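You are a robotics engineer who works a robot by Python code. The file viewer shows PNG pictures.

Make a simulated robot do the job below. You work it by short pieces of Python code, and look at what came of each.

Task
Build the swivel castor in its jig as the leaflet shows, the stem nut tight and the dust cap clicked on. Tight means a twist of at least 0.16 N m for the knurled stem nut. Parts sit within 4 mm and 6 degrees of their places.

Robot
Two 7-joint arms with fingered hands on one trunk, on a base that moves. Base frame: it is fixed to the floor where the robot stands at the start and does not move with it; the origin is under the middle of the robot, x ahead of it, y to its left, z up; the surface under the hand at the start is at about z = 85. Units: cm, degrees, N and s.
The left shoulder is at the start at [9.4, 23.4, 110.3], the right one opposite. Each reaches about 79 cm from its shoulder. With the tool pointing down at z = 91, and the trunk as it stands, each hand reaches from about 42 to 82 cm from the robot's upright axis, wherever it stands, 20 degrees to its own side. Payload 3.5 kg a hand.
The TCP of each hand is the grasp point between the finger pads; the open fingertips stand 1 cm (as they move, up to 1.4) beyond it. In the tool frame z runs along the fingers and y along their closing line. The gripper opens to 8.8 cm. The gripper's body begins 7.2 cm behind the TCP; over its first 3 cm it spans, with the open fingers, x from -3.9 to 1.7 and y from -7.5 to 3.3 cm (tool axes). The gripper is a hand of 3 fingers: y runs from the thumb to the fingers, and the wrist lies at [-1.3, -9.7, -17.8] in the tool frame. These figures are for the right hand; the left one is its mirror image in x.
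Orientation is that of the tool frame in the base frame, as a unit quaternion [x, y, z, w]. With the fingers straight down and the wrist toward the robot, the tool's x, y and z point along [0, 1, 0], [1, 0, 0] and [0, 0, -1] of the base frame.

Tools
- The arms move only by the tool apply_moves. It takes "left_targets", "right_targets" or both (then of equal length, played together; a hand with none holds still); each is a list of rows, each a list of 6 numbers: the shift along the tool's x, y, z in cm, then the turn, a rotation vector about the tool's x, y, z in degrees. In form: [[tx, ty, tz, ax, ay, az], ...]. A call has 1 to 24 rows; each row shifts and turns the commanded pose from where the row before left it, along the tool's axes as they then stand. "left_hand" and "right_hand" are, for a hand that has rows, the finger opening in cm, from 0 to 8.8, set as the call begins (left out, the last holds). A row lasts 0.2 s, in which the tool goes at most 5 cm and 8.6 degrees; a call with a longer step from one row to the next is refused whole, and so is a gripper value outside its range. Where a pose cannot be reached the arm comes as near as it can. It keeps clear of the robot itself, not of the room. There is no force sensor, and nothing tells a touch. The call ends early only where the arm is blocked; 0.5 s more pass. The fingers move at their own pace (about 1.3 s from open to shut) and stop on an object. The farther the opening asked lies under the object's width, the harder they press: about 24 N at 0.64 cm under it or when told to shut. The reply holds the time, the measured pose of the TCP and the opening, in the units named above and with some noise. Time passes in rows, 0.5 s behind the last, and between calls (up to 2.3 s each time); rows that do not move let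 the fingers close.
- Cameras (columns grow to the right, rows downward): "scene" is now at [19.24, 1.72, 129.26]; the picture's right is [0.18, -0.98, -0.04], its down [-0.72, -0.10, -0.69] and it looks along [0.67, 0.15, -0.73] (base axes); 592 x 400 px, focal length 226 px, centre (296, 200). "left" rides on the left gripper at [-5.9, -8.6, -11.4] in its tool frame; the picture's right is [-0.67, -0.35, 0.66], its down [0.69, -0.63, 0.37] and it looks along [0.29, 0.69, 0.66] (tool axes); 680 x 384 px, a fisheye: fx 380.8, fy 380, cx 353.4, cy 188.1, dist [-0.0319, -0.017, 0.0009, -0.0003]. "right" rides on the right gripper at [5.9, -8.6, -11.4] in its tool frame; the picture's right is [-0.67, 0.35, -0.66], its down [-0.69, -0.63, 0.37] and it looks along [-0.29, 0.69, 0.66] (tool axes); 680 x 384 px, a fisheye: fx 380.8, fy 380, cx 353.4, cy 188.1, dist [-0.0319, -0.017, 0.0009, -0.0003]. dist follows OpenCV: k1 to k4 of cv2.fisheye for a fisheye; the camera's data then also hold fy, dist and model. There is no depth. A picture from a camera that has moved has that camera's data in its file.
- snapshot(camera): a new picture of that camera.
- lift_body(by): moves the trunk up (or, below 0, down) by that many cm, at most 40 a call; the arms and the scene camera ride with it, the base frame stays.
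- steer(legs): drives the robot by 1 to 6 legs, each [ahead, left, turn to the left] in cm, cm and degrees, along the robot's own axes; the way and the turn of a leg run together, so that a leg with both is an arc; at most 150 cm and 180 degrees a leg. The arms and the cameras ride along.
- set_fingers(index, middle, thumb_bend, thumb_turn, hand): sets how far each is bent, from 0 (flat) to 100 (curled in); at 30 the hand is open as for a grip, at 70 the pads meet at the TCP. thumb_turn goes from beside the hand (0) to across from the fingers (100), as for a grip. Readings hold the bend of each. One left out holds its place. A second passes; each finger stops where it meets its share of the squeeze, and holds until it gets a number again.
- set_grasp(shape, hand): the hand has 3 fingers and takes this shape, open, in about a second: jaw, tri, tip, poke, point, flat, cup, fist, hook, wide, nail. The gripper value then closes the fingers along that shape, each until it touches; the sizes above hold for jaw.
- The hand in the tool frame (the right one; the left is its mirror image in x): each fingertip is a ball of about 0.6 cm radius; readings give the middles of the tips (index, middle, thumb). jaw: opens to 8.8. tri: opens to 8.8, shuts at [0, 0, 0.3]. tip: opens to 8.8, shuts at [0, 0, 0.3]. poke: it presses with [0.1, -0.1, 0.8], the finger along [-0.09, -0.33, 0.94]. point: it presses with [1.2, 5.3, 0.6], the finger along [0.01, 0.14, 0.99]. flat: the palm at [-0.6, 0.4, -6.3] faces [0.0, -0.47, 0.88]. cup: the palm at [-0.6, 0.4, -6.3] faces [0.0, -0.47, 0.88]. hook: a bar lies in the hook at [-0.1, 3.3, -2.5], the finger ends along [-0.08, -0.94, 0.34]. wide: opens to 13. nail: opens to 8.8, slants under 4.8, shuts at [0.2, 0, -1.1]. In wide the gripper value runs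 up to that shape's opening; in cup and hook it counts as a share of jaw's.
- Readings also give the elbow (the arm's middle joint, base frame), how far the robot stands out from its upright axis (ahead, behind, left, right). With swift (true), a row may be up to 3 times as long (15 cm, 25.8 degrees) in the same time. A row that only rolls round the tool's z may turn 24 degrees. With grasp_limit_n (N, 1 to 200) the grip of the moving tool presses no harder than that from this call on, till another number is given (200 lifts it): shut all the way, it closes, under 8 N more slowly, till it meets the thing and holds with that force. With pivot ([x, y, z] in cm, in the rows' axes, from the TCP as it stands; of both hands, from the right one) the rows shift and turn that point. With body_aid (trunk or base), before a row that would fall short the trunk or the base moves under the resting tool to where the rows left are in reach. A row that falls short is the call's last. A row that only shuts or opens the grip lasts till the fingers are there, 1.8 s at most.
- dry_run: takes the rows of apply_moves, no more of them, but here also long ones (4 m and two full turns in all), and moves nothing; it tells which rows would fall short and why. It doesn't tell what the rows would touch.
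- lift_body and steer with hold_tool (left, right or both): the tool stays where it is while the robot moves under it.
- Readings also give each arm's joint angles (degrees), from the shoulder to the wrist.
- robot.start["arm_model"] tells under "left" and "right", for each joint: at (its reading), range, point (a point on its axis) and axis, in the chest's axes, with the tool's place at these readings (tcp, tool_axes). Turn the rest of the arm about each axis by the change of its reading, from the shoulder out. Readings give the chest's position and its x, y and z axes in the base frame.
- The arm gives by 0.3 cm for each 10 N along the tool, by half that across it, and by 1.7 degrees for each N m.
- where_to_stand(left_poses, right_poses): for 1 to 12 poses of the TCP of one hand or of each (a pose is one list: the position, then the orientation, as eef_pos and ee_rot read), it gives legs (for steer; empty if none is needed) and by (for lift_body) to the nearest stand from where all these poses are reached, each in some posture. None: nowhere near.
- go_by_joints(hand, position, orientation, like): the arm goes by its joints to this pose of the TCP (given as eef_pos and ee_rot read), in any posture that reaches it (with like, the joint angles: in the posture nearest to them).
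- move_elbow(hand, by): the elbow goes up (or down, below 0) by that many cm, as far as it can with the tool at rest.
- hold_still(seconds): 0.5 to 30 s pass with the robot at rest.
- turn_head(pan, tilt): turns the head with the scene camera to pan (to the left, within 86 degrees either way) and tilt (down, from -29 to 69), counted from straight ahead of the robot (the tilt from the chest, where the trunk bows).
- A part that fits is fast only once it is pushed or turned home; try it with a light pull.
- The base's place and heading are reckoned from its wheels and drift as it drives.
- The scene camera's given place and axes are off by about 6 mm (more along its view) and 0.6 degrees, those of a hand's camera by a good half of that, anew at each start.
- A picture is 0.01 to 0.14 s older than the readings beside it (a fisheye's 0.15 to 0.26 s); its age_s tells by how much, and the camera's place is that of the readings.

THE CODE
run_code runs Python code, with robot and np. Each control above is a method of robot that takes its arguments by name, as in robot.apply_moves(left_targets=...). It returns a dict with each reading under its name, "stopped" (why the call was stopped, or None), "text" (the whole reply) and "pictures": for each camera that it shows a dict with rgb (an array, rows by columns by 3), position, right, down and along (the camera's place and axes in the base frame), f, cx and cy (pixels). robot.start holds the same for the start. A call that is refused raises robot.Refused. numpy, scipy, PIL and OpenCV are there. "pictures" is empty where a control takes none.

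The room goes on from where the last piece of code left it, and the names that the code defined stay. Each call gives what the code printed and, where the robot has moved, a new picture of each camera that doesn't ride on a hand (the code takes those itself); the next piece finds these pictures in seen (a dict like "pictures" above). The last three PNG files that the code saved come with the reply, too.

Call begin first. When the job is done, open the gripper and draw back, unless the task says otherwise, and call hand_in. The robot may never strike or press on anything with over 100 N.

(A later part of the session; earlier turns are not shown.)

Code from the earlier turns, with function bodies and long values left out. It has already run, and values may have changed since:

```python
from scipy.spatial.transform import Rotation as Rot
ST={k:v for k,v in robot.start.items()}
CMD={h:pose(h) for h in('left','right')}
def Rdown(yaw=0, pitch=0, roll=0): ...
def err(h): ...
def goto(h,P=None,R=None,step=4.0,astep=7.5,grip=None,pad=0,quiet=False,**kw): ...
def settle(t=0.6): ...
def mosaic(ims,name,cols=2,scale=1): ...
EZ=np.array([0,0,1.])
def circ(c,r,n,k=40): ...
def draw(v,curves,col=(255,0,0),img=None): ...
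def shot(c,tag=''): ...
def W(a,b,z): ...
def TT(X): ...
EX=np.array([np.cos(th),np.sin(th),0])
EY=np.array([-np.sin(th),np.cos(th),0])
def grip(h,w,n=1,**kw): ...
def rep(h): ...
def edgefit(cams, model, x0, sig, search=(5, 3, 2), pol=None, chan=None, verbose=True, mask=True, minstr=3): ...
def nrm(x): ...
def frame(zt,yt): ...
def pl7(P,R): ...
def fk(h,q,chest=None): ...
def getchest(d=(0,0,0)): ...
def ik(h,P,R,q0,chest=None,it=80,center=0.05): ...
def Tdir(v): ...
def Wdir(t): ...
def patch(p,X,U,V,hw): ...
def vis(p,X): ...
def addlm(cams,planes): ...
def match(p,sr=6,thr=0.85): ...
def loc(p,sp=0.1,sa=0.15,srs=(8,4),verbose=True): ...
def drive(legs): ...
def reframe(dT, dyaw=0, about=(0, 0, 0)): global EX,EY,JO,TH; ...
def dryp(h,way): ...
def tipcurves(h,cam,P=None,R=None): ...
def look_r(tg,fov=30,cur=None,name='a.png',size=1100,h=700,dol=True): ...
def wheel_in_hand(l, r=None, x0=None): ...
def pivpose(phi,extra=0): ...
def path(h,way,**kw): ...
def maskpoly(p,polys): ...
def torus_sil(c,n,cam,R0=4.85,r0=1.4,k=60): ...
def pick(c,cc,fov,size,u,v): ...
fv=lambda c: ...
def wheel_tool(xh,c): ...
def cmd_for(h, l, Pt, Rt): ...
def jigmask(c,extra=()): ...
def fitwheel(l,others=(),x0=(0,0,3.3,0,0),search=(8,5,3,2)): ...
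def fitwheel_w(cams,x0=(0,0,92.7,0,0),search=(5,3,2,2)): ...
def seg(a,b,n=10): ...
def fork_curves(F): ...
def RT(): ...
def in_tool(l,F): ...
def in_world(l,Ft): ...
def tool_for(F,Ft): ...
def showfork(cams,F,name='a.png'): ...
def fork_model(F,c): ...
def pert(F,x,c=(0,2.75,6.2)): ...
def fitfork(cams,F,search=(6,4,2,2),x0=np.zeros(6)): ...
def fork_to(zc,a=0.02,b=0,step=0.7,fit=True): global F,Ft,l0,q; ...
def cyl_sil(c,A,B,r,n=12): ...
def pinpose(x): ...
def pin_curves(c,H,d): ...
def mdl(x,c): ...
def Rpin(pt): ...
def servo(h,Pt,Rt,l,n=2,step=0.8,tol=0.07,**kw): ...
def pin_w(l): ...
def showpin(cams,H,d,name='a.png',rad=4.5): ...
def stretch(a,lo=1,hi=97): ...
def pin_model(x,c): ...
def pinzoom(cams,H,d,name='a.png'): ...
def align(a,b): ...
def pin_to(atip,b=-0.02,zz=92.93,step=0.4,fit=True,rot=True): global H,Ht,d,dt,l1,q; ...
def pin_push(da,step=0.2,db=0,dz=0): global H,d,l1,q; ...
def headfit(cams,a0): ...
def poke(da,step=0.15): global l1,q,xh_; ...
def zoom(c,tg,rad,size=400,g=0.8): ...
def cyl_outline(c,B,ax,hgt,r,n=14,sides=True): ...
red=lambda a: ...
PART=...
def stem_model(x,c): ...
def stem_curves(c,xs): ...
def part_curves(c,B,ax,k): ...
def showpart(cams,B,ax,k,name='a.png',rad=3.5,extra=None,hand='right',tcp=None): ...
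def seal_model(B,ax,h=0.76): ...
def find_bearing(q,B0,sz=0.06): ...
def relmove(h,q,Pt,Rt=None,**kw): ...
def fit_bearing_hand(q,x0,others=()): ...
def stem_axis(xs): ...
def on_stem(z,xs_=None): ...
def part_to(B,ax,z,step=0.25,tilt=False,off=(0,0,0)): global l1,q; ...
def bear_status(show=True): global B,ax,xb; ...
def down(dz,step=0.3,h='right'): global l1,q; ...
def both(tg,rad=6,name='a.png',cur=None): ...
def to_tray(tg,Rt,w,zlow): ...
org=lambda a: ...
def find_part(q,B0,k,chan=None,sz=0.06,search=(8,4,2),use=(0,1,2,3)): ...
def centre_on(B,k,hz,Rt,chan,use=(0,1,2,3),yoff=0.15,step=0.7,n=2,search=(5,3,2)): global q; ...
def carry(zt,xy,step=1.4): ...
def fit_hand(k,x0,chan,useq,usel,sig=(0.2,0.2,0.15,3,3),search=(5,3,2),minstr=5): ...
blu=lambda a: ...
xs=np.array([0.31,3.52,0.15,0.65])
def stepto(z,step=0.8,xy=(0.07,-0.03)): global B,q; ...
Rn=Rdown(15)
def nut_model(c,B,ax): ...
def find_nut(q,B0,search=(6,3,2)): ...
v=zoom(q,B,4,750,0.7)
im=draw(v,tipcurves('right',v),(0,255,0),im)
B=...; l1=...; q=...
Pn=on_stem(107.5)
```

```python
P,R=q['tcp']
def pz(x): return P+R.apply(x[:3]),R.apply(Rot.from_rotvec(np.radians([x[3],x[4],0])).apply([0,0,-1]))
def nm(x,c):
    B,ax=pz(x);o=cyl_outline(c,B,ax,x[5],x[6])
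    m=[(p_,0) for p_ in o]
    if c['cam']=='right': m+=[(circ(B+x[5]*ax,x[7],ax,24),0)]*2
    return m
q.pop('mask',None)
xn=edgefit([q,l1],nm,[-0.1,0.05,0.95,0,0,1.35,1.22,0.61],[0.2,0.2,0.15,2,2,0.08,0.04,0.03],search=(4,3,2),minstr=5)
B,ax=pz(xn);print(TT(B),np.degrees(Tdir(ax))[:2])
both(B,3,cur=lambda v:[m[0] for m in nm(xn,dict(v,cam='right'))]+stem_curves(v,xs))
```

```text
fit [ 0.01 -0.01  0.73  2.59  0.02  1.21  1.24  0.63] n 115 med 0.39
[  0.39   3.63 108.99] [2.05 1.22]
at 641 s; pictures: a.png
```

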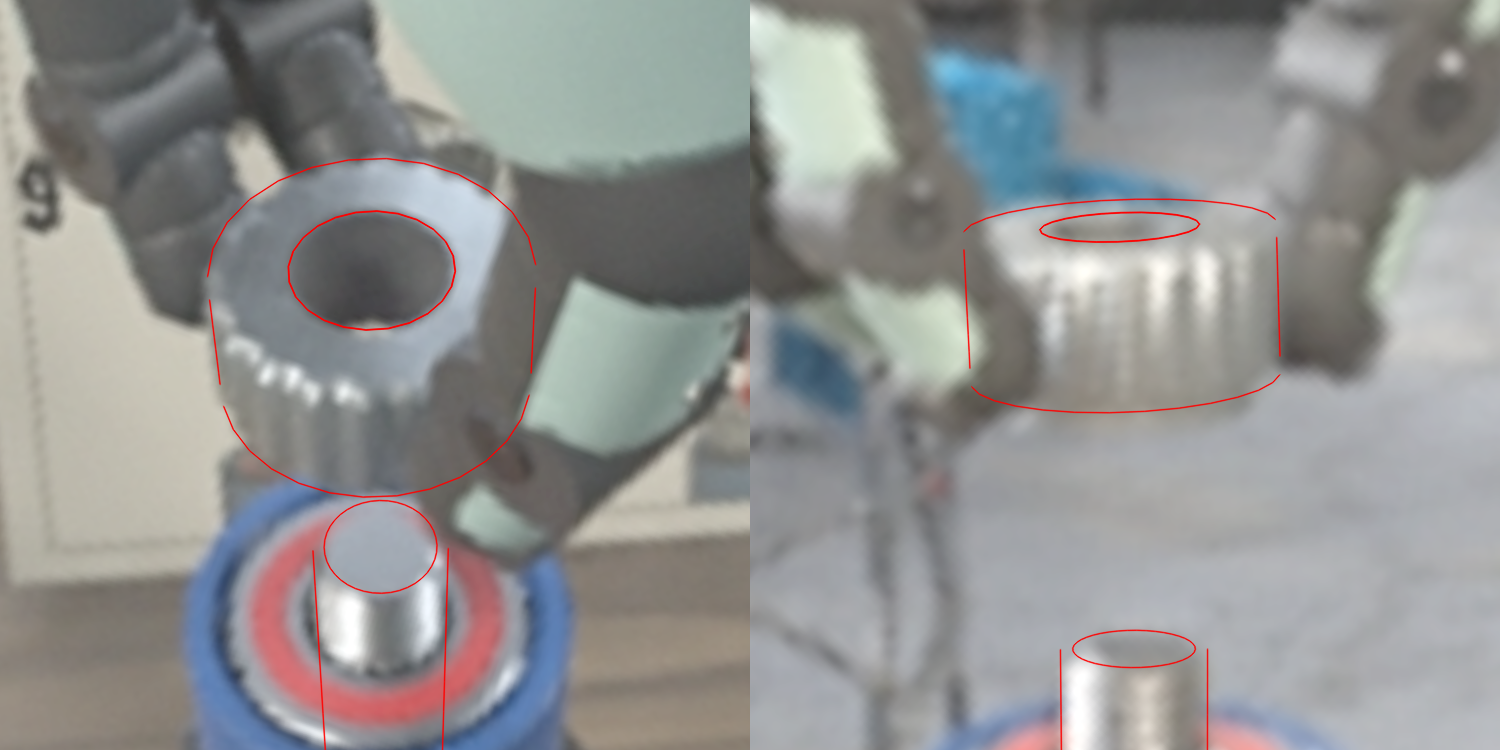

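```python
PART['nut']=np.array([7.66,-22,1.33,1.24])
def camR(c): return np.array([c['right'],c['down'],c['along']]).T
Bn_top=B+1.21*ax
nut_cam=np.linalg.inv(camR(q))@(Bn_top-q['position'])   # centre of nut's top in camera axes
def seal_fit(c,B0=None,sig=(0.3,0.3,0.03)):
    B0=on_stem(104.88) if B0 is None else B0
    x=edgefit([c],lambda x,cc:seal_model(B0+Wdir(x),EZ),[0,0,0],sig,search=(5,3,2),chan=red,minstr=10,verbose=False,mask=False)
    return x
def nut_top(q):
    T0=q['position']+camR(q)@nut_cam
    x=edgefit([q],lambda x,c:[(circ(T0+x[0]*c['right']+x[1]*c['down'],0.63,-q['tcp'][1].apply([0,0,1]),24),'out')],[0,0],[0.2,0.2],search=(3,2),minstr=4,verbose=False,mask=False)
    return T0+x[0]*q['right']+x[1]*q['down'],x
print(seal_fit(q),seal_fit(l1),nut_top(q)[1])
REH=[];ims=[]
P0=on_stem(109.3)-0.3*EX+0.05*EY
goto('right',P0,Rdown(92),step=1,astep=4,quiet=True)
for y in (90,75,60,45,30,15,0):
    goto('right',P0,Rdown(y),step=1,astep=3,quiet=True);settle()
    q=loc(shot('right'),verbose=False);T,xx=nut_top(q);sf=seal_fit(q)
    e=err('right');off=Tdir(T-on_stem(TT(T)[2]))
    REH.append((y,off,sf,Tdir(e[0]),Tdir(e[1]),TT(T)[2]))
    print(y,'off',off[:2],'seal',sf,'z',TT(T)[2].round(2),'err',Tdir(e[0]),Tdir(e[1]),'px',xx,ST['right_gripper_width'])
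    if y in(90,0):
        l1=loc(shot('left'),verbose=False)
        ims+=showpart([q,l1],T-[0,0,1.33],EZ,'nut',name=None,rad=3.5,extra=lambda v:stem_curves(v,xs))
mosaic(ims,'a.png')
```

```text
[-0.04  0.06  0.05] [ 0.   -0.13  0.  ] [-0.  0.]
90 off [ 0.15 -0.12] seal [0.01 0.11 0.  ] z 109.44 err [ 0.2  -0.02 -0.25] [-0.34  0.06 -0.57] px [0.08 0.09] 2.01
75 off [ 0.13 -0.11] seal [-0.    0.1   0.01] z 109.45 err [ 0.21  0.01 -0.26] [-0.07 -0.22 -0.63] px [0.08 0.09] 2.03
60 off [ 0.02 -0.08] seal [-0.01  0.08  0.01] z 109.47 err [ 0.1   0.13 -0.25] [-0.05  0.15 -0.49] px [0.04 0.04] 1.98
45 off [ 0.09 -0.11] seal [-0.02  0.06  0.02] z 109.4 err [ 0.36 -0.09 -0.23] [-0.29  0.19 -0.43] px [0.03 0.04] 1.98
30 off [-0.04 -0.08] seal [-0.02  0.04  0.02] z 109.45 err [ 0.13  0.01 -0.24] [-0.1   0.24 -0.93] px [0.04 0.04] 1.98
15 off [ 0.09 -0.04] seal [-0.05  0.02  0.03] z 109.56 err [ 0.33  0.06 -0.19] [-0.34 -0.31 -0.62] px [ 0.04 -0.05] 1.93
0 off [ 0.12 -0.07] seal [-0.04  0.01  0.02] z 109.54 err [ 0.32 -0.03 -0.19] [ 0.07 -0.09 -0.65] px [0.04 0.01] 1.85
at 657 s; pictures: scene, a.png
```

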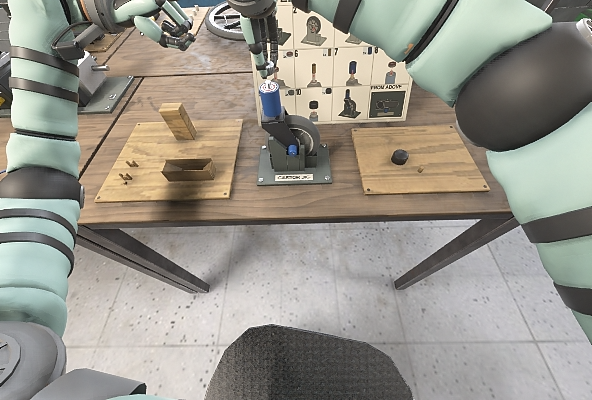

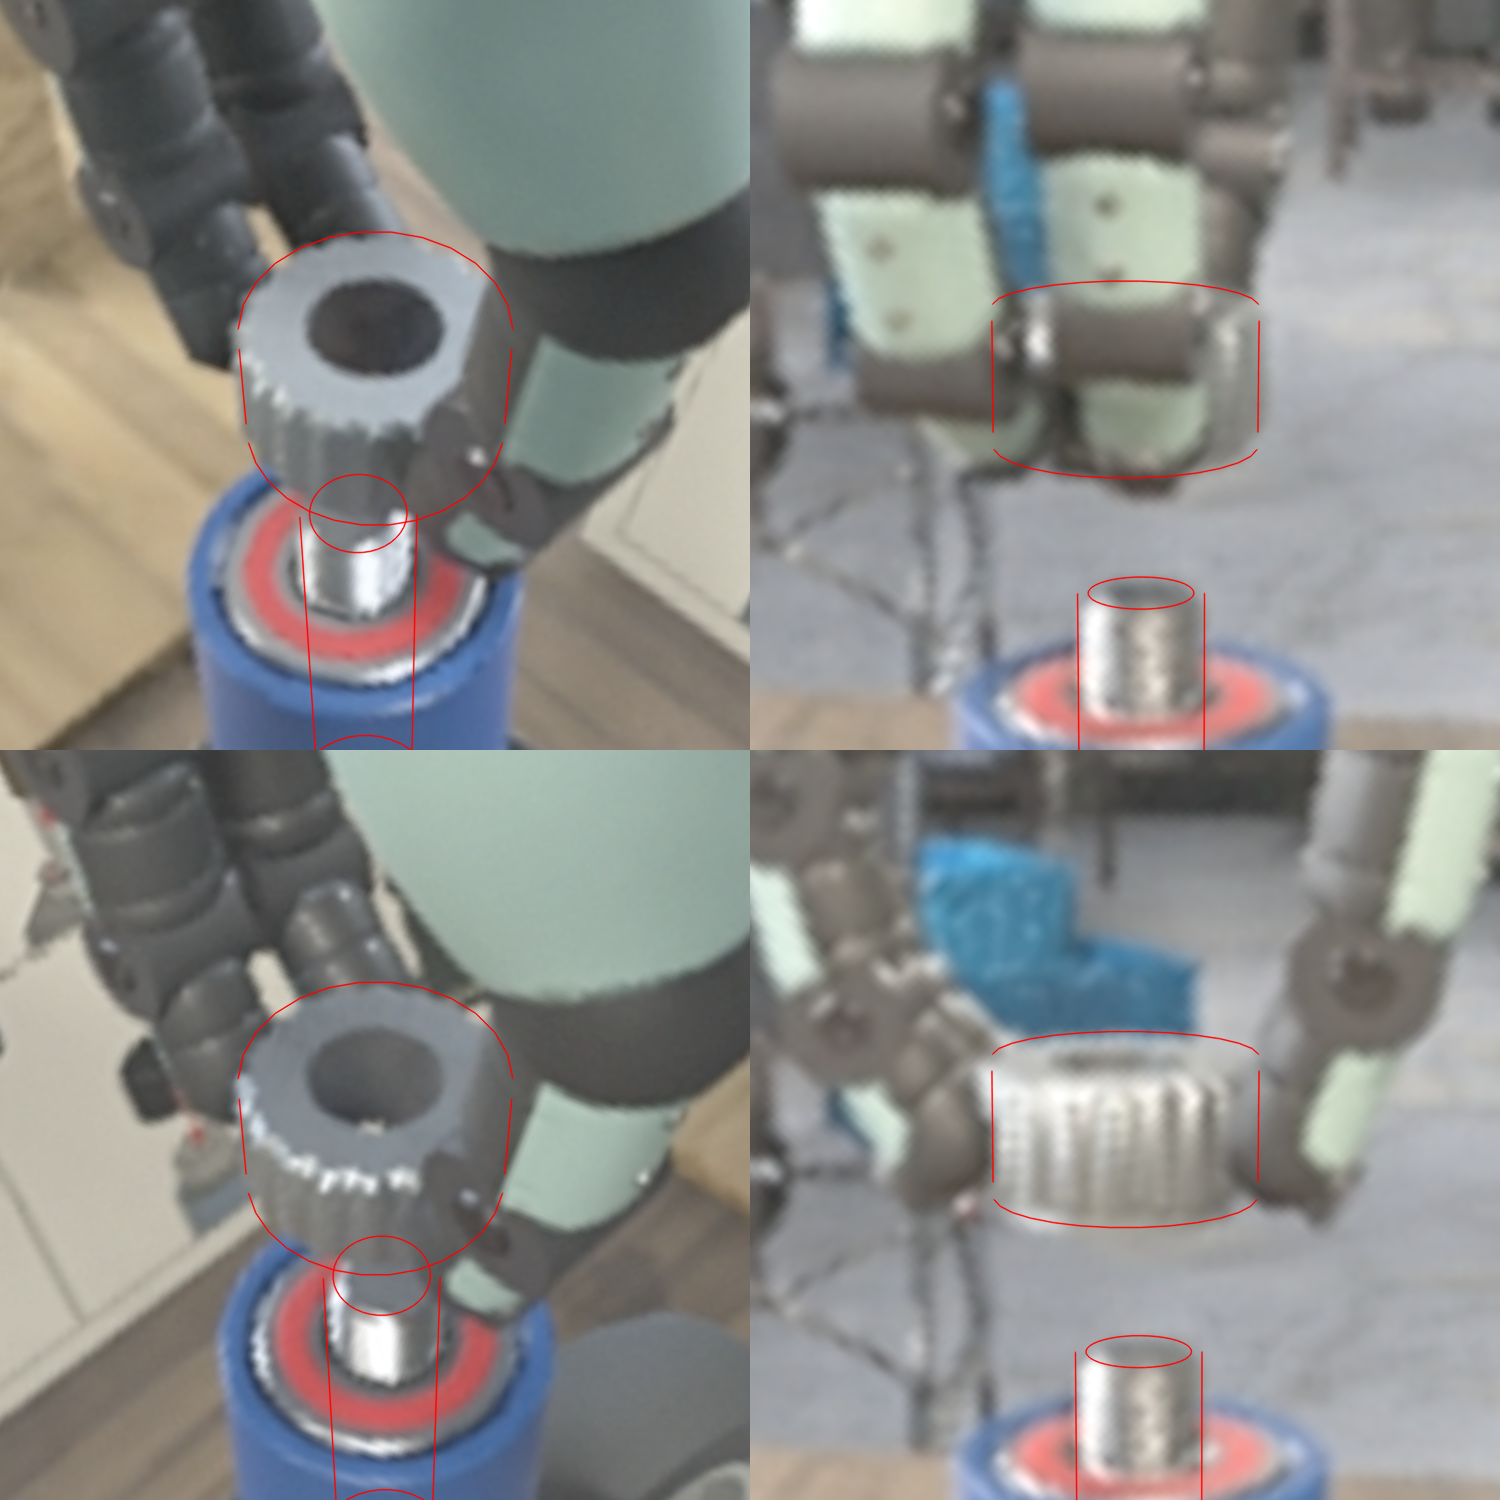

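```python
def nut_stat(show=True,name='a.png'):
    global q,l1,T,noff
    q=loc(shot('right'),verbose=False);l1=loc(shot('left'),verbose=False);T,xx=nut_top(q);sf=seal_fit(q)
    noff=Tdir(T-on_stem(TT(T)[2]))-sf*[1,1,0];e=err('right')
    print('nut off',noff[:2],'seal',sf,'zbot',(TT(T)[2]-1.33).round(2),'cmdz',CMD['right'][0][2].round(2),'err',Tdir(e[0]),Tdir(e[1]),'px',xx,'w',ST['right_gripper_width'])
    if show: showpart([q,l1],T-[0,0,1.33],EZ,'nut',name=name,rad=3.5,extra=lambda v:stem_curves(v,xs))
def Pst(z): return on_stem(z)-0.4*EX+0.2*EY
goto('right',Pst(109.3),Rdown(90),step=1,astep=4,quiet=True)
goto('right',Pst(108.3),step=0.3,quiet=True);settle()
nut_stat()
```

```text
nut off [-0.08  0.02] seal [0.02 0.12 0.  ] zbot 107.21 cmdz 108.3 err [ 0.13 -0.06 -0.14] [-0.02 -0.11 -0.8 ] px [0.02 0.01] w 1.84
at 664 s; pictures: scene, a.png
```

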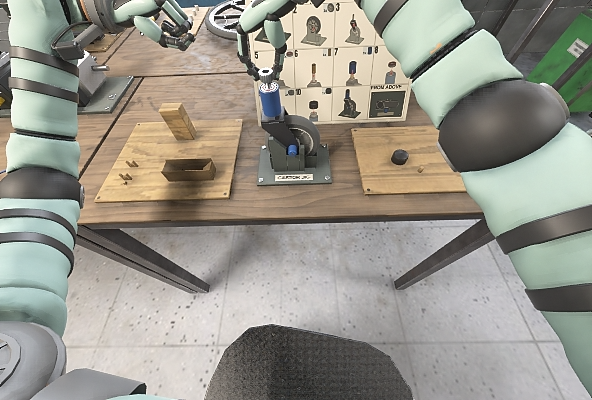

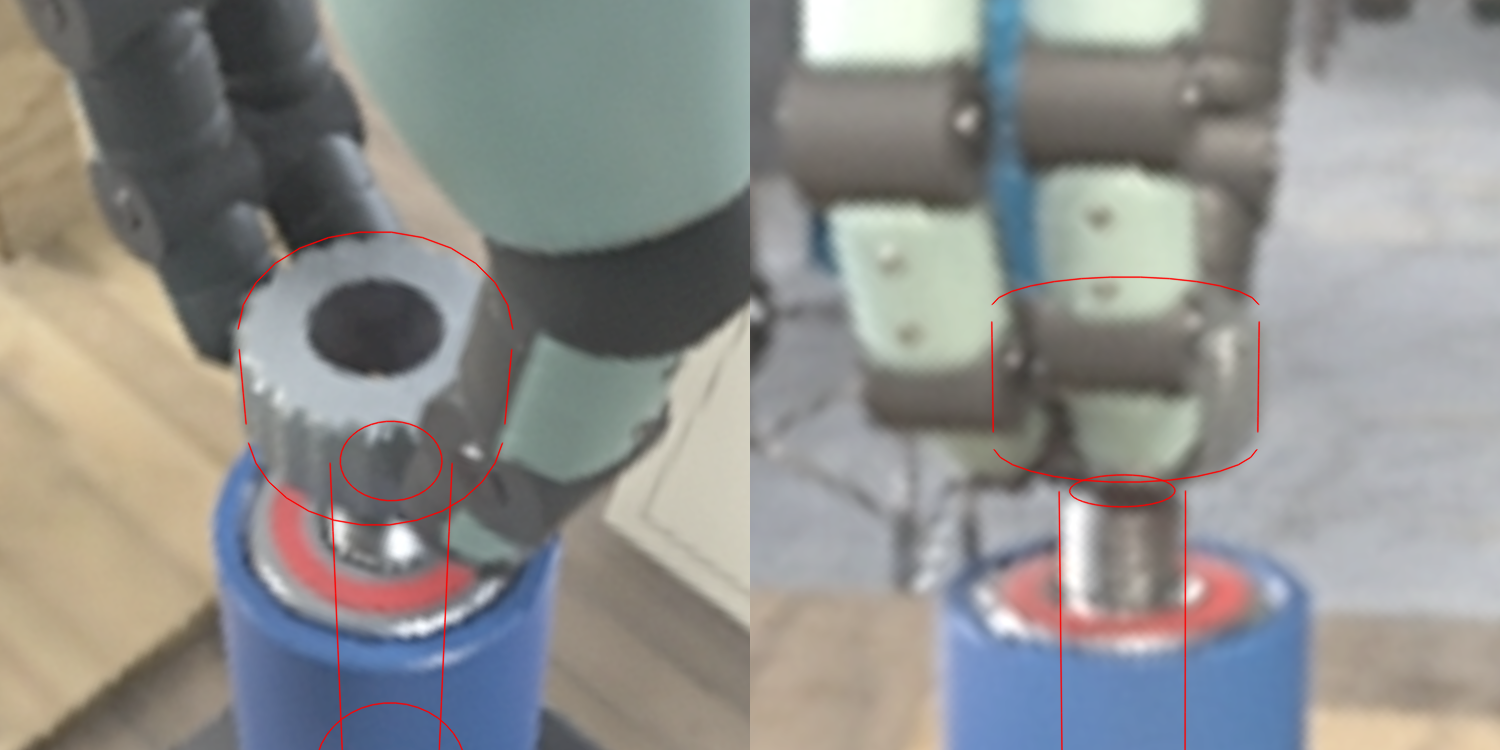

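```python
def Pst(z): return on_stem(z)-0.36*EX+0.17*EY
for z in (107.9,107.65,107.4,107.15):
    goto('right',Pst(z),step=0.15,quiet=True);settle()
    nut_stat(False)
    if err('right')[0][2]>0.06: break
showpart([q,l1],T-[0,0,1.33],EZ,'nut',rad=3.5,extra=lambda v:stem_curves(v,xs));
```

```text
nut off [-0.02 -0.06] seal [0.03 0.12 0.  ] zbot 106.8 cmdz 107.9 err [ 0.16 -0.06 -0.12] [-0.02 -0.11 -0.8 ] px [0.04 0.03] w 1.86
nut off [-0.05 -0.08] seal [0.01 0.13 0.  ] zbot 106.64 cmdz 107.65 err [-0.01  0.08 -0.04] [-0.02 -0.11 -0.69] px [0.06 0.04] w 1.93
nut off [-0.02 -0.04] seal [-0.03  0.12  0.  ] zbot 106.57 cmdz 107.4 err [0.24 0.01 0.05] [ 0.09 -0.13 -0.69] px [0.11 0.02] w 1.98
nut off [ 0.02 -0.03] seal [-0.03  0.12 -0.  ] zbot 106.54 cmdz 107.15 err [ 0.22 -0.05  0.12] [ 0.09 -0.13 -0.69] px [0.16 0.01] w 1.99
at 669 s; pictures: scene, a.png
```

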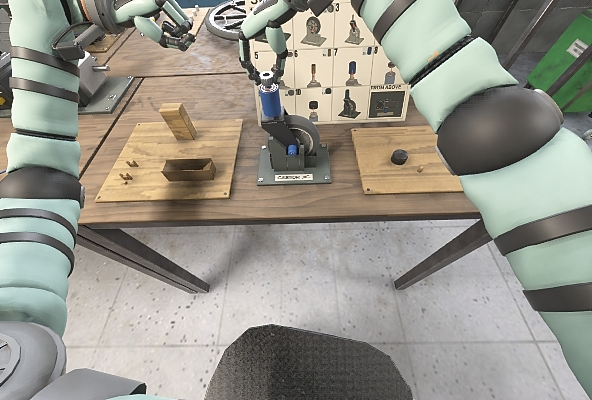

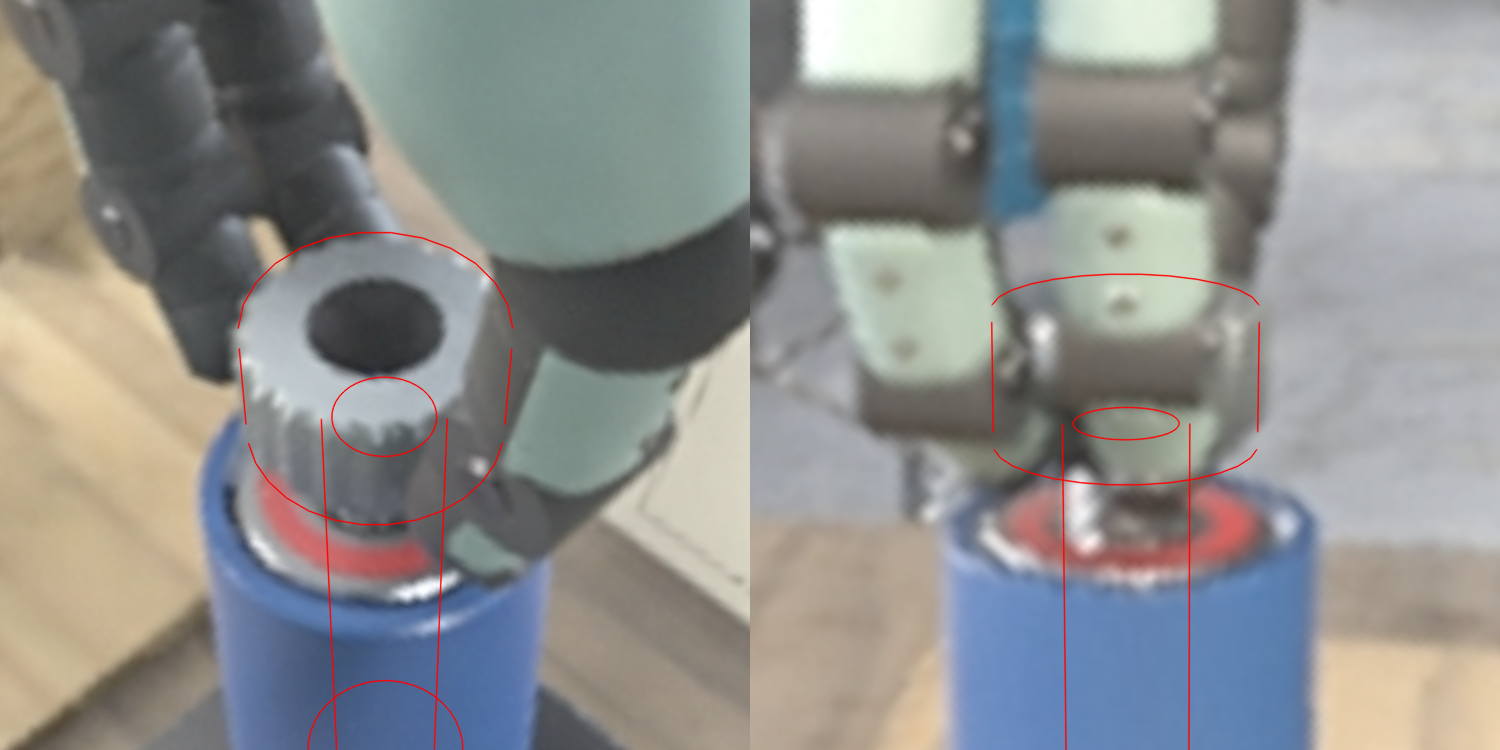

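```python
goto('right',Pst(107.2),Rdown(45),step=0.3,astep=3,quiet=True);settle();nut_stat(False)
goto('right',Pst(107.15),Rdown(-5),step=0.3,astep=3,quiet=True);settle();nut_stat()
```

```text
nut off [ 0.03 -0.04] seal [-0.04  0.08 -0.  ] zbot 106.47 cmdz 107.2 err [ 0.17 -0.09  0.15] [ 0.   0.  -0.8] px [ 0.19 -0.07] w 1.83
nut off [ 0.   -0.04] seal [-0.03 -0.    0.  ] zbot 106.46 cmdz 107.15 err [ 0.18 -0.01  0.03] [-0.04 -0.16 -0.51] px [ 0.22 -0.01] w 1.82
at 678 s; pictures: scene, a.png
```

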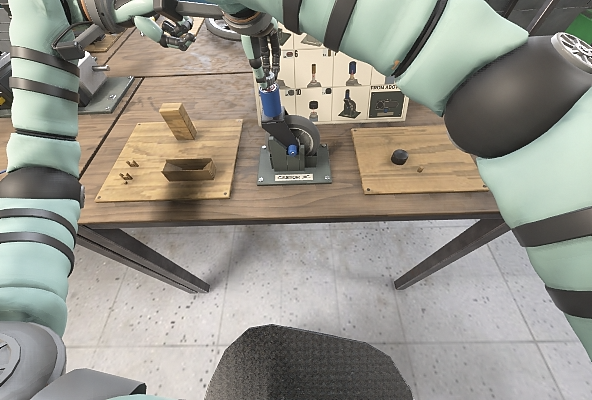

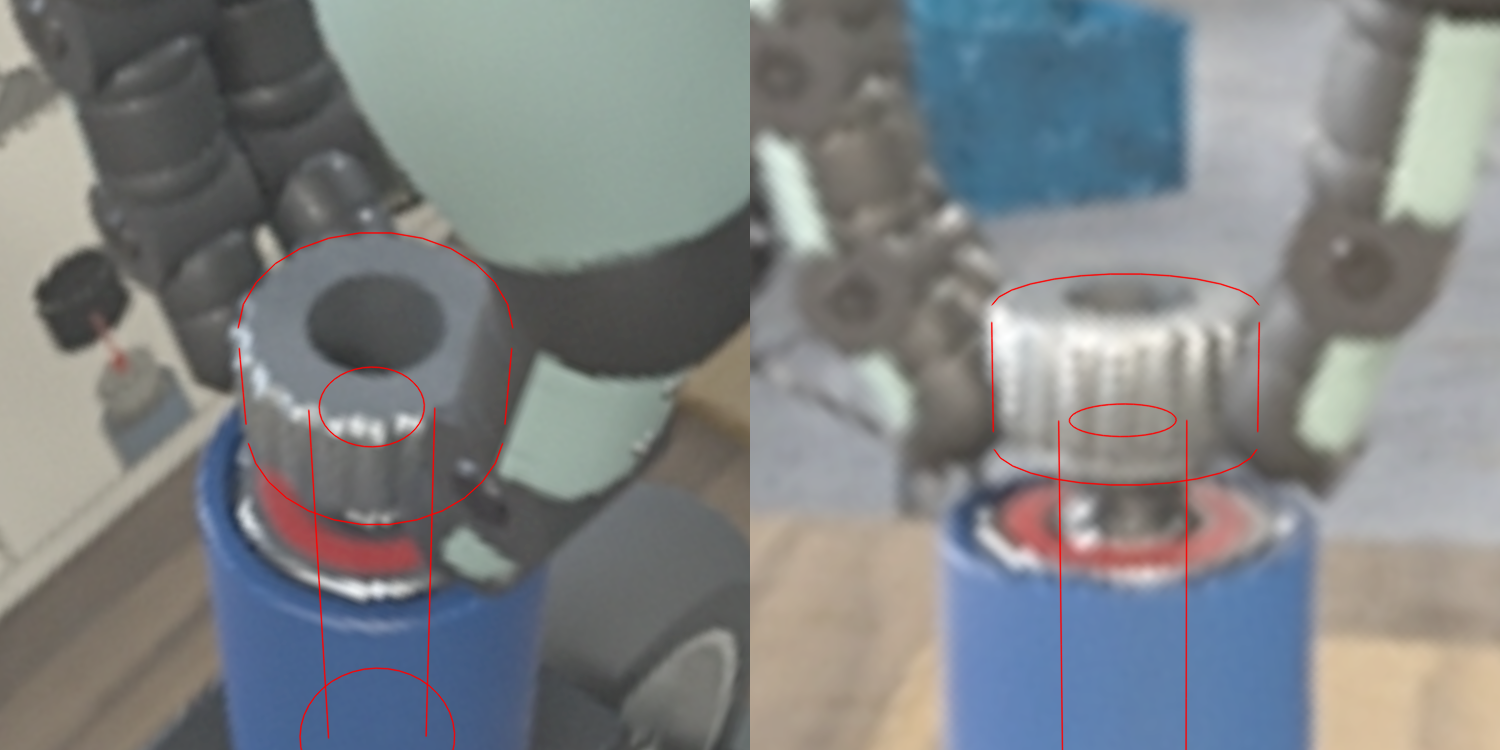

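```python
ims=[]
def side(z=106.3,rad=2.6):
    return draw(zoom(l1,on_stem(z),rad,750,0.75),[])
ims.append(side())
for z in (107.45,107.75):
    goto('right',Pst(z),step=0.15,quiet=True);settle();nut_stat(False);ims.append(side())
goto('right',Pst(107.4),step=0.15,quiet=True);settle();nut_stat(False);ims.append(side())
mosaic(ims,'a.png')
```

```text
nut off [-0.   -0.03] seal [ 0.02 -0.01  0.  ] zbot 106.51 cmdz 107.45 err [ 0.13  0.01 -0.07] [-0.1  -0.06 -0.51] px [0.21 0.  ] w 1.83
nut off [-0.05  0.02] seal [0.15 0.01 0.  ] zbot 106.59 cmdz 107.75 err [ 0.34 -0.08 -0.27] [-0.1  -0.06 -0.68] px [0.14 0.02] w 1.62
nut off [-0.02 -0.02] seal [-0.04  0.01  0.  ] zbot 106.53 cmdz 107.4 err [ 0.13  0.12 -0.04] [ 0.    0.   -0.68] px [0.21 0.  ] w 1.65
at 682 s; pictures: scene, a.png
```

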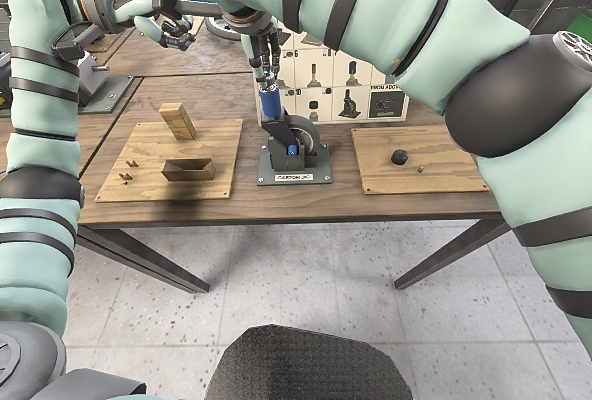

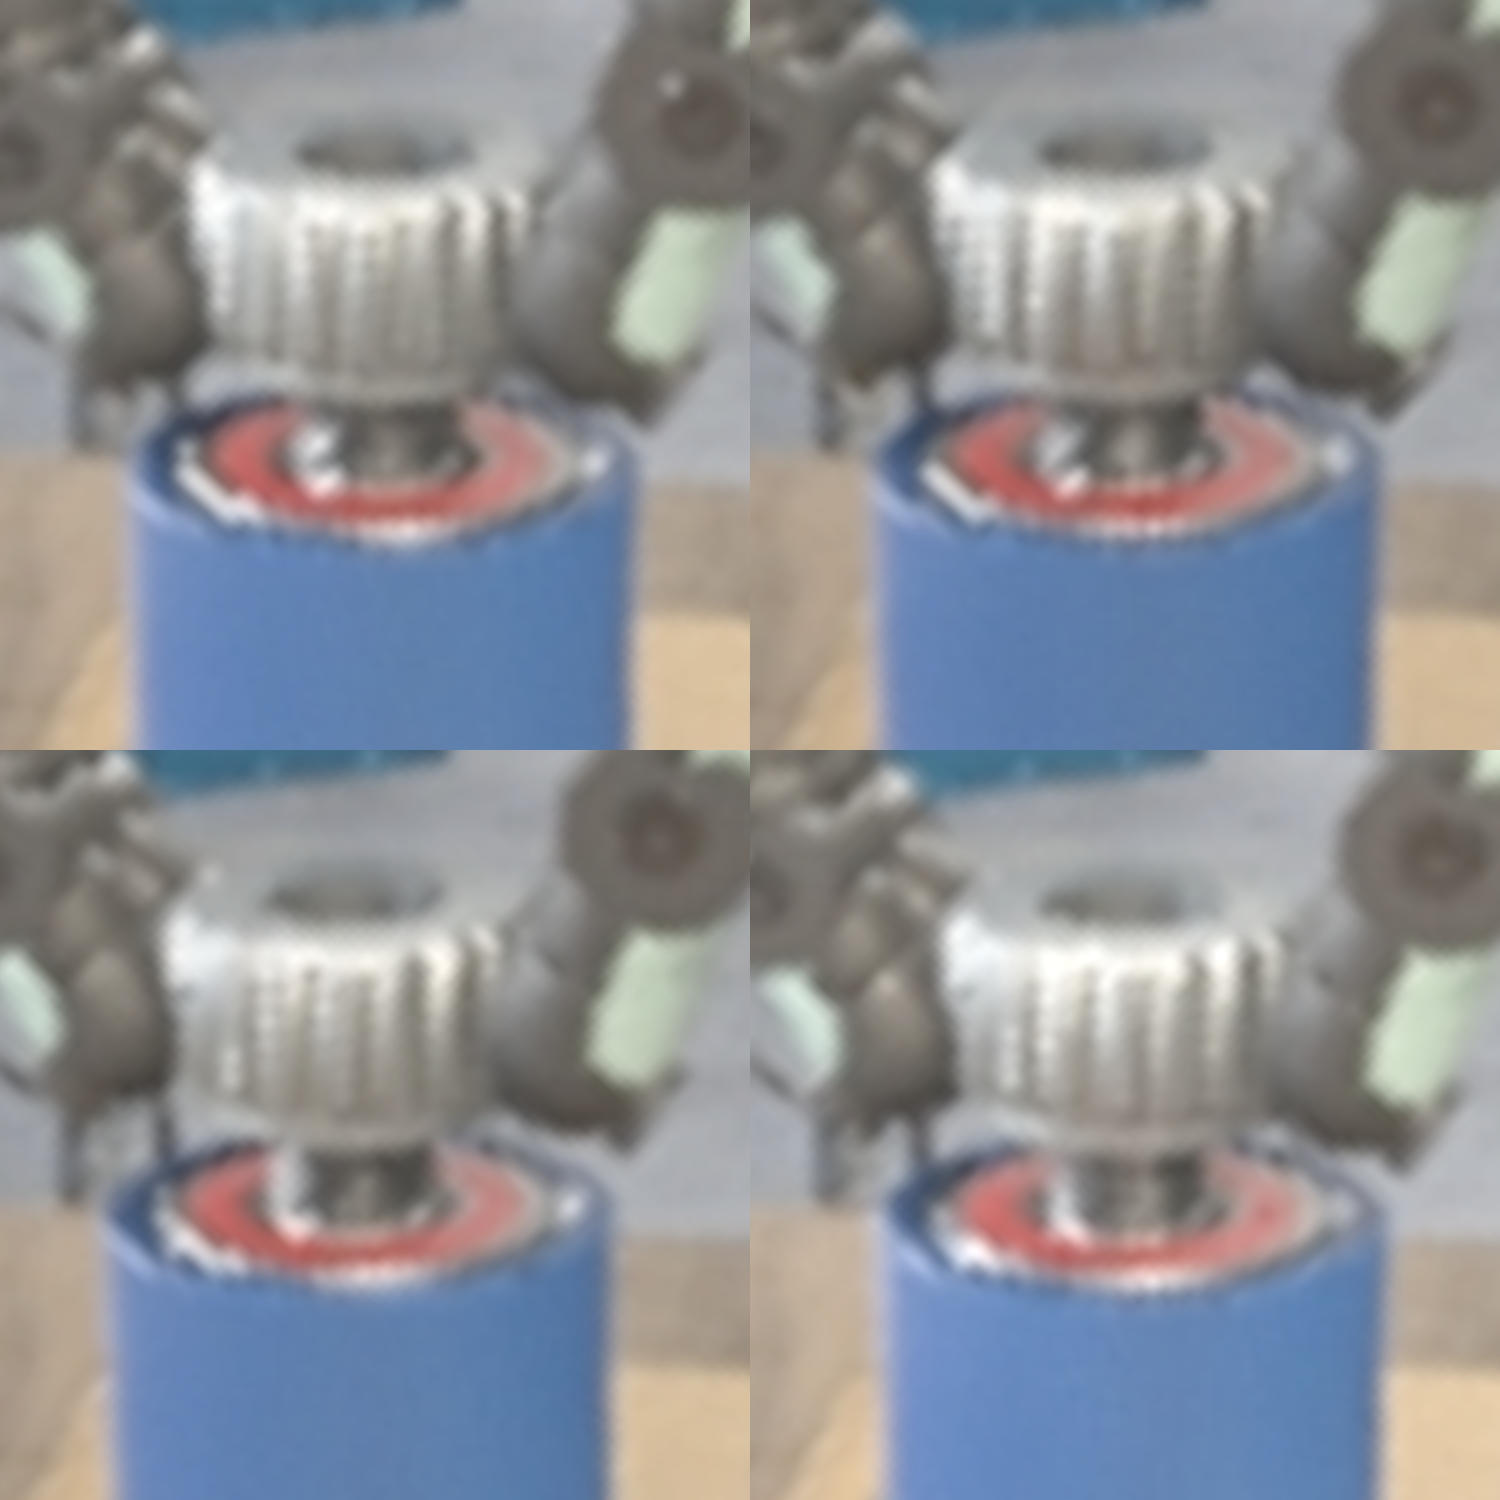

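```python
def nut_meas(zb0):
    # nut's height on the stem from both cameras, nut assumed on the stem's axis
    global q,l1
    q=loc(shot('right'),verbose=False);l1=loc(shot('left'),verbose=False);sf=seal_fit(q)
    def m(x,c):
        B=on_stem(zb0+x[2])+Wdir(np.array([sf[0]+x[0],sf[1]+x[1],0]))
        return [(circ(B+1.33*EZ,0.63,EZ,24),'out')]
    x=edgefit([q],m,[0,0,0],[0.02,0.02,0.3],search=(5,3,2),minstr=4,verbose=False,mask=False)
    e=err('right');P,R=q['tcp'];B=on_stem(zb0+x[2])+Wdir(sf*[1,1,0])
    print('zbot',round(zb0+x[2],2),'seal',sf,'rel',R.inv().apply(B-P),'err',Tdir(e[0]),Tdir(e[1]),'w',ST['right_gripper_width'])
    return zb0+x[2]
grip('right',3.3,n=2);settle(0.5)
zb=nut_meas(106.47);ims=[side(),zoom(q,on_stem(zb+0.6),3,750,0.75)['rgb']]
goto('right',Pst(zb+1.35),Rdown(90),step=0.3,astep=5,quiet=True);settle()
zb=nut_meas(zb);ims+=[side(),zoom(q,on_stem(zb+0.6),3,750,0.75)['rgb']]
mosaic(ims,'a.png')
```

```text
zbot 106.53 seal [-0.03 -0.01  0.  ] rel [-0.11  0.23  0.7 ] err [ 0.15 -0.04 -0.18] [ 0.06 -0.1  -0.68] w 3.04
zbot 106.5 seal [-0.03  0.1   0.  ] rel [-0.02 -0.21  1.29] err [ 0.26  0.12 -0.05] [ 0.   0.  -0.8] w 3.04
at 689 s; pictures: scene, a.png
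```

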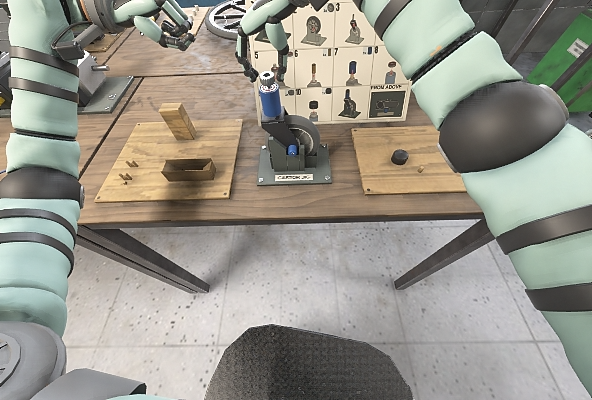

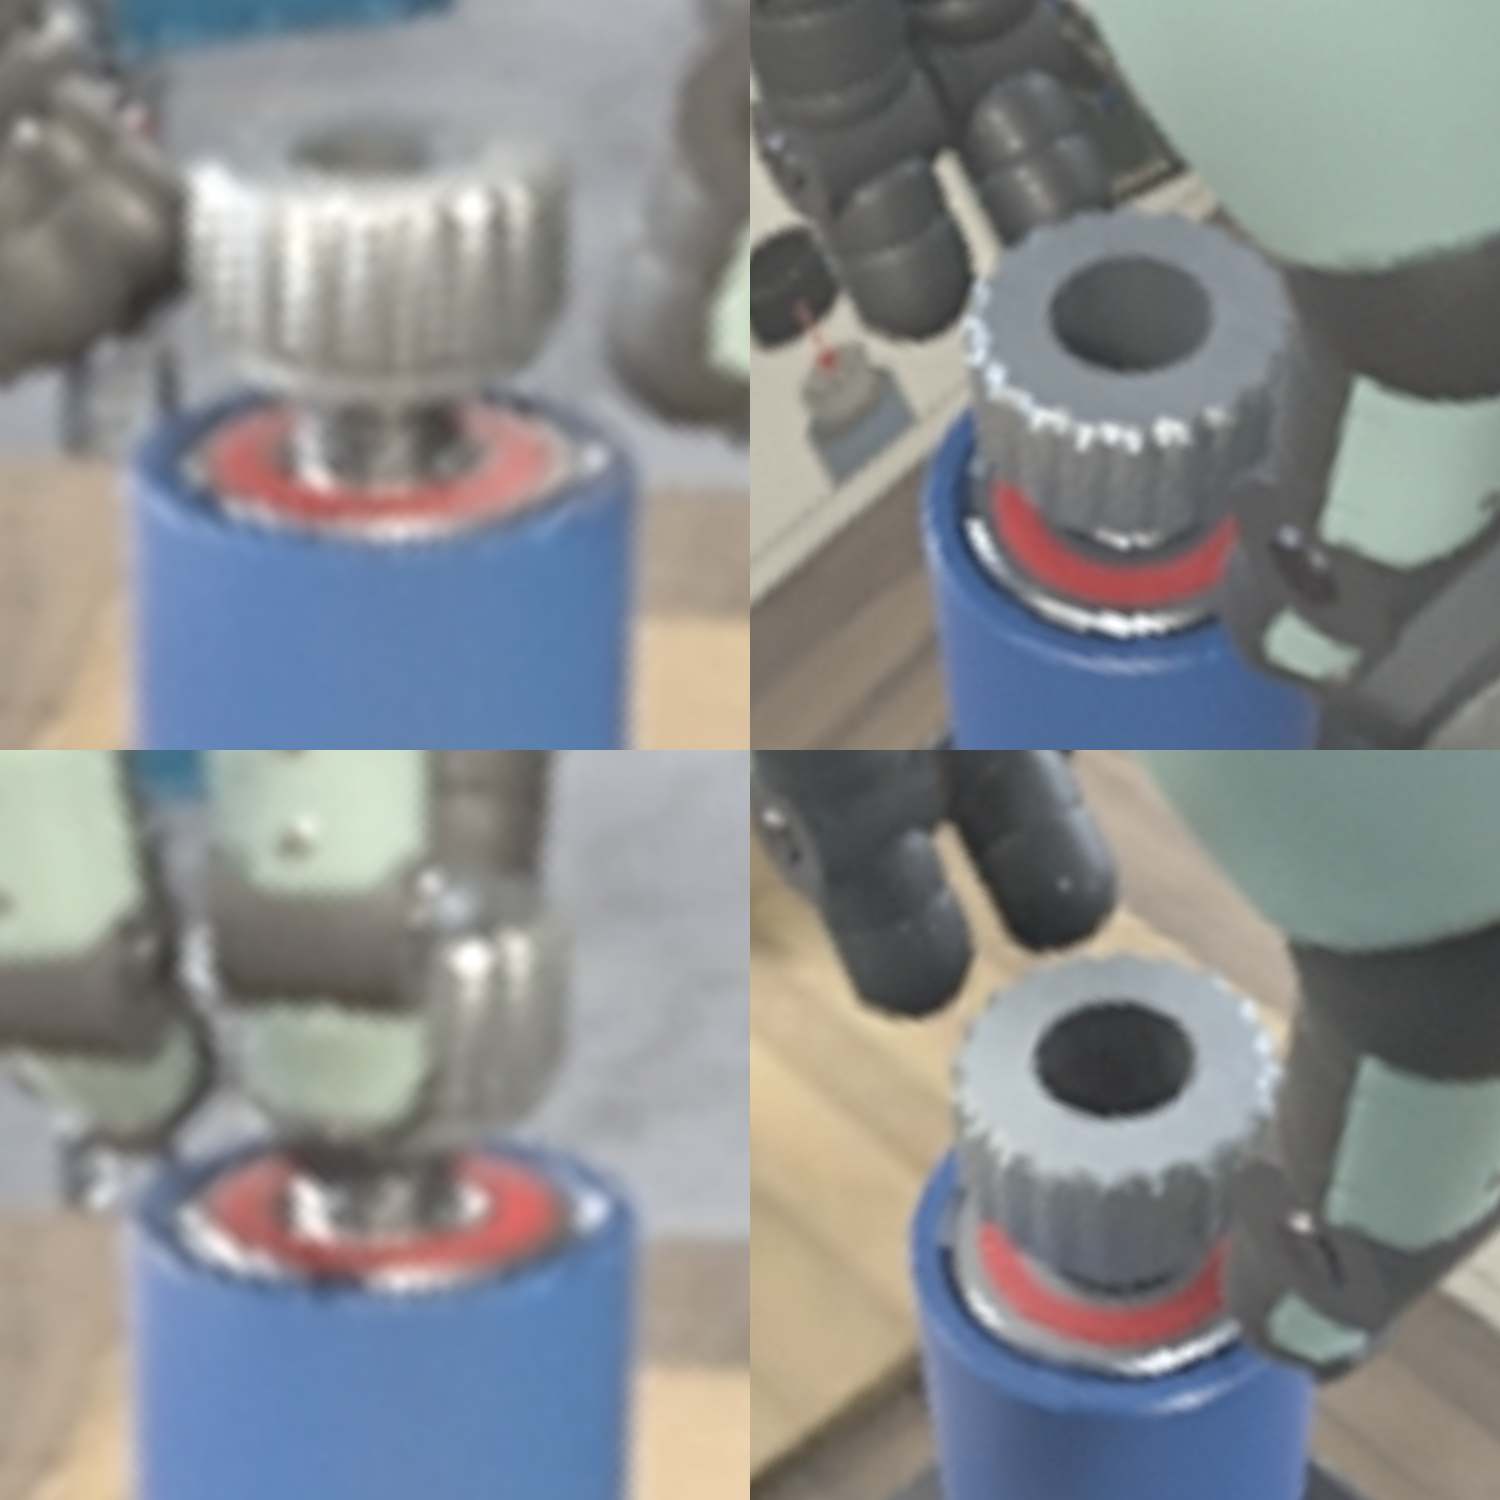

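```python
NS=[]
def stroke(f=8,y0=90,y1=-5,dz0=1.25,dz1=1.0,rewind=True):
    global zb
    goto('right',Pst(zb+dz0),Rdown(y0),step=0.3,astep=6,quiet=True)
    grip('right',0,n=1,grasp_limit_n=f);settle(0.5)
    w=ST['right_gripper_width']
    goto('right',Pst(zb+dz1),Rdown(y1),step=0.3,astep=4,quiet=True);settle(0.5)
    e=err('right');print('  end of stroke: err',Tdir(e[0]),Tdir(e[1]),'w',w,ST['right_gripper_width'],ST['right_fingertips'])
    grip('right',3.6,n=2);settle(0.5)
    zb=nut_meas(zb-0.05);NS.append((zb,side(),zoom(q,on_stem(106.6),3,750,0.75)['rgb']))
for i in range(3): stroke()
mosaic([n[1] for n in NS[-3:]]+[NS[-1][2]],'a.png')
```

```text
end of stroke: err [ 0.17 -0.18  0.2 ] [-0.07 -0.32 -1.  ] w 1.71 1.54 [[0.66, 1.41, 0.41], [-0.79, 1.31, 0.28], [0.01, -1.81, 0.35]]
zbot 106.47 seal [-0.05 -0.    0.  ] rel [0.03 0.04 1.  ] err [ 0.22 -0.12 -0.08] [-0.13 -0.22 -0.84] w 3.14
  end of stroke: err [ 0.13 -0.02 -0.1 ] [ 0.07  0.32 -0.84] w 1.96 1.98 [[0.72, 1.49, 0.33], [-0.85, 1.38, 0.33], [-0.12, -1.61, 0.21]]
zbot 106.43 seal [-0.05 -0.    0.  ] rel [-0.13  0.14  0.98] err [ 0.2   0.01 -0.15] [ 0.07  0.32 -0.84] w 3.52
  end of stroke: err [ 0.28 -0.05 -0.02] [-0.16  0.04 -0.84] w 1.95 1.93 [[0.72, 1.34, 0.29], [-0.78, 1.26, 0.28], [-0.17, -1.79, 0.24]]
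zbot 106.39 seal [-0.07 -0.    0.  ] rel [-0.02  0.09  0.96] err [ 0.23 -0.02 -0.14] [-0.16  0.04 -0.84] w 3.63
at 729 s; pictures: scene, a.png
```

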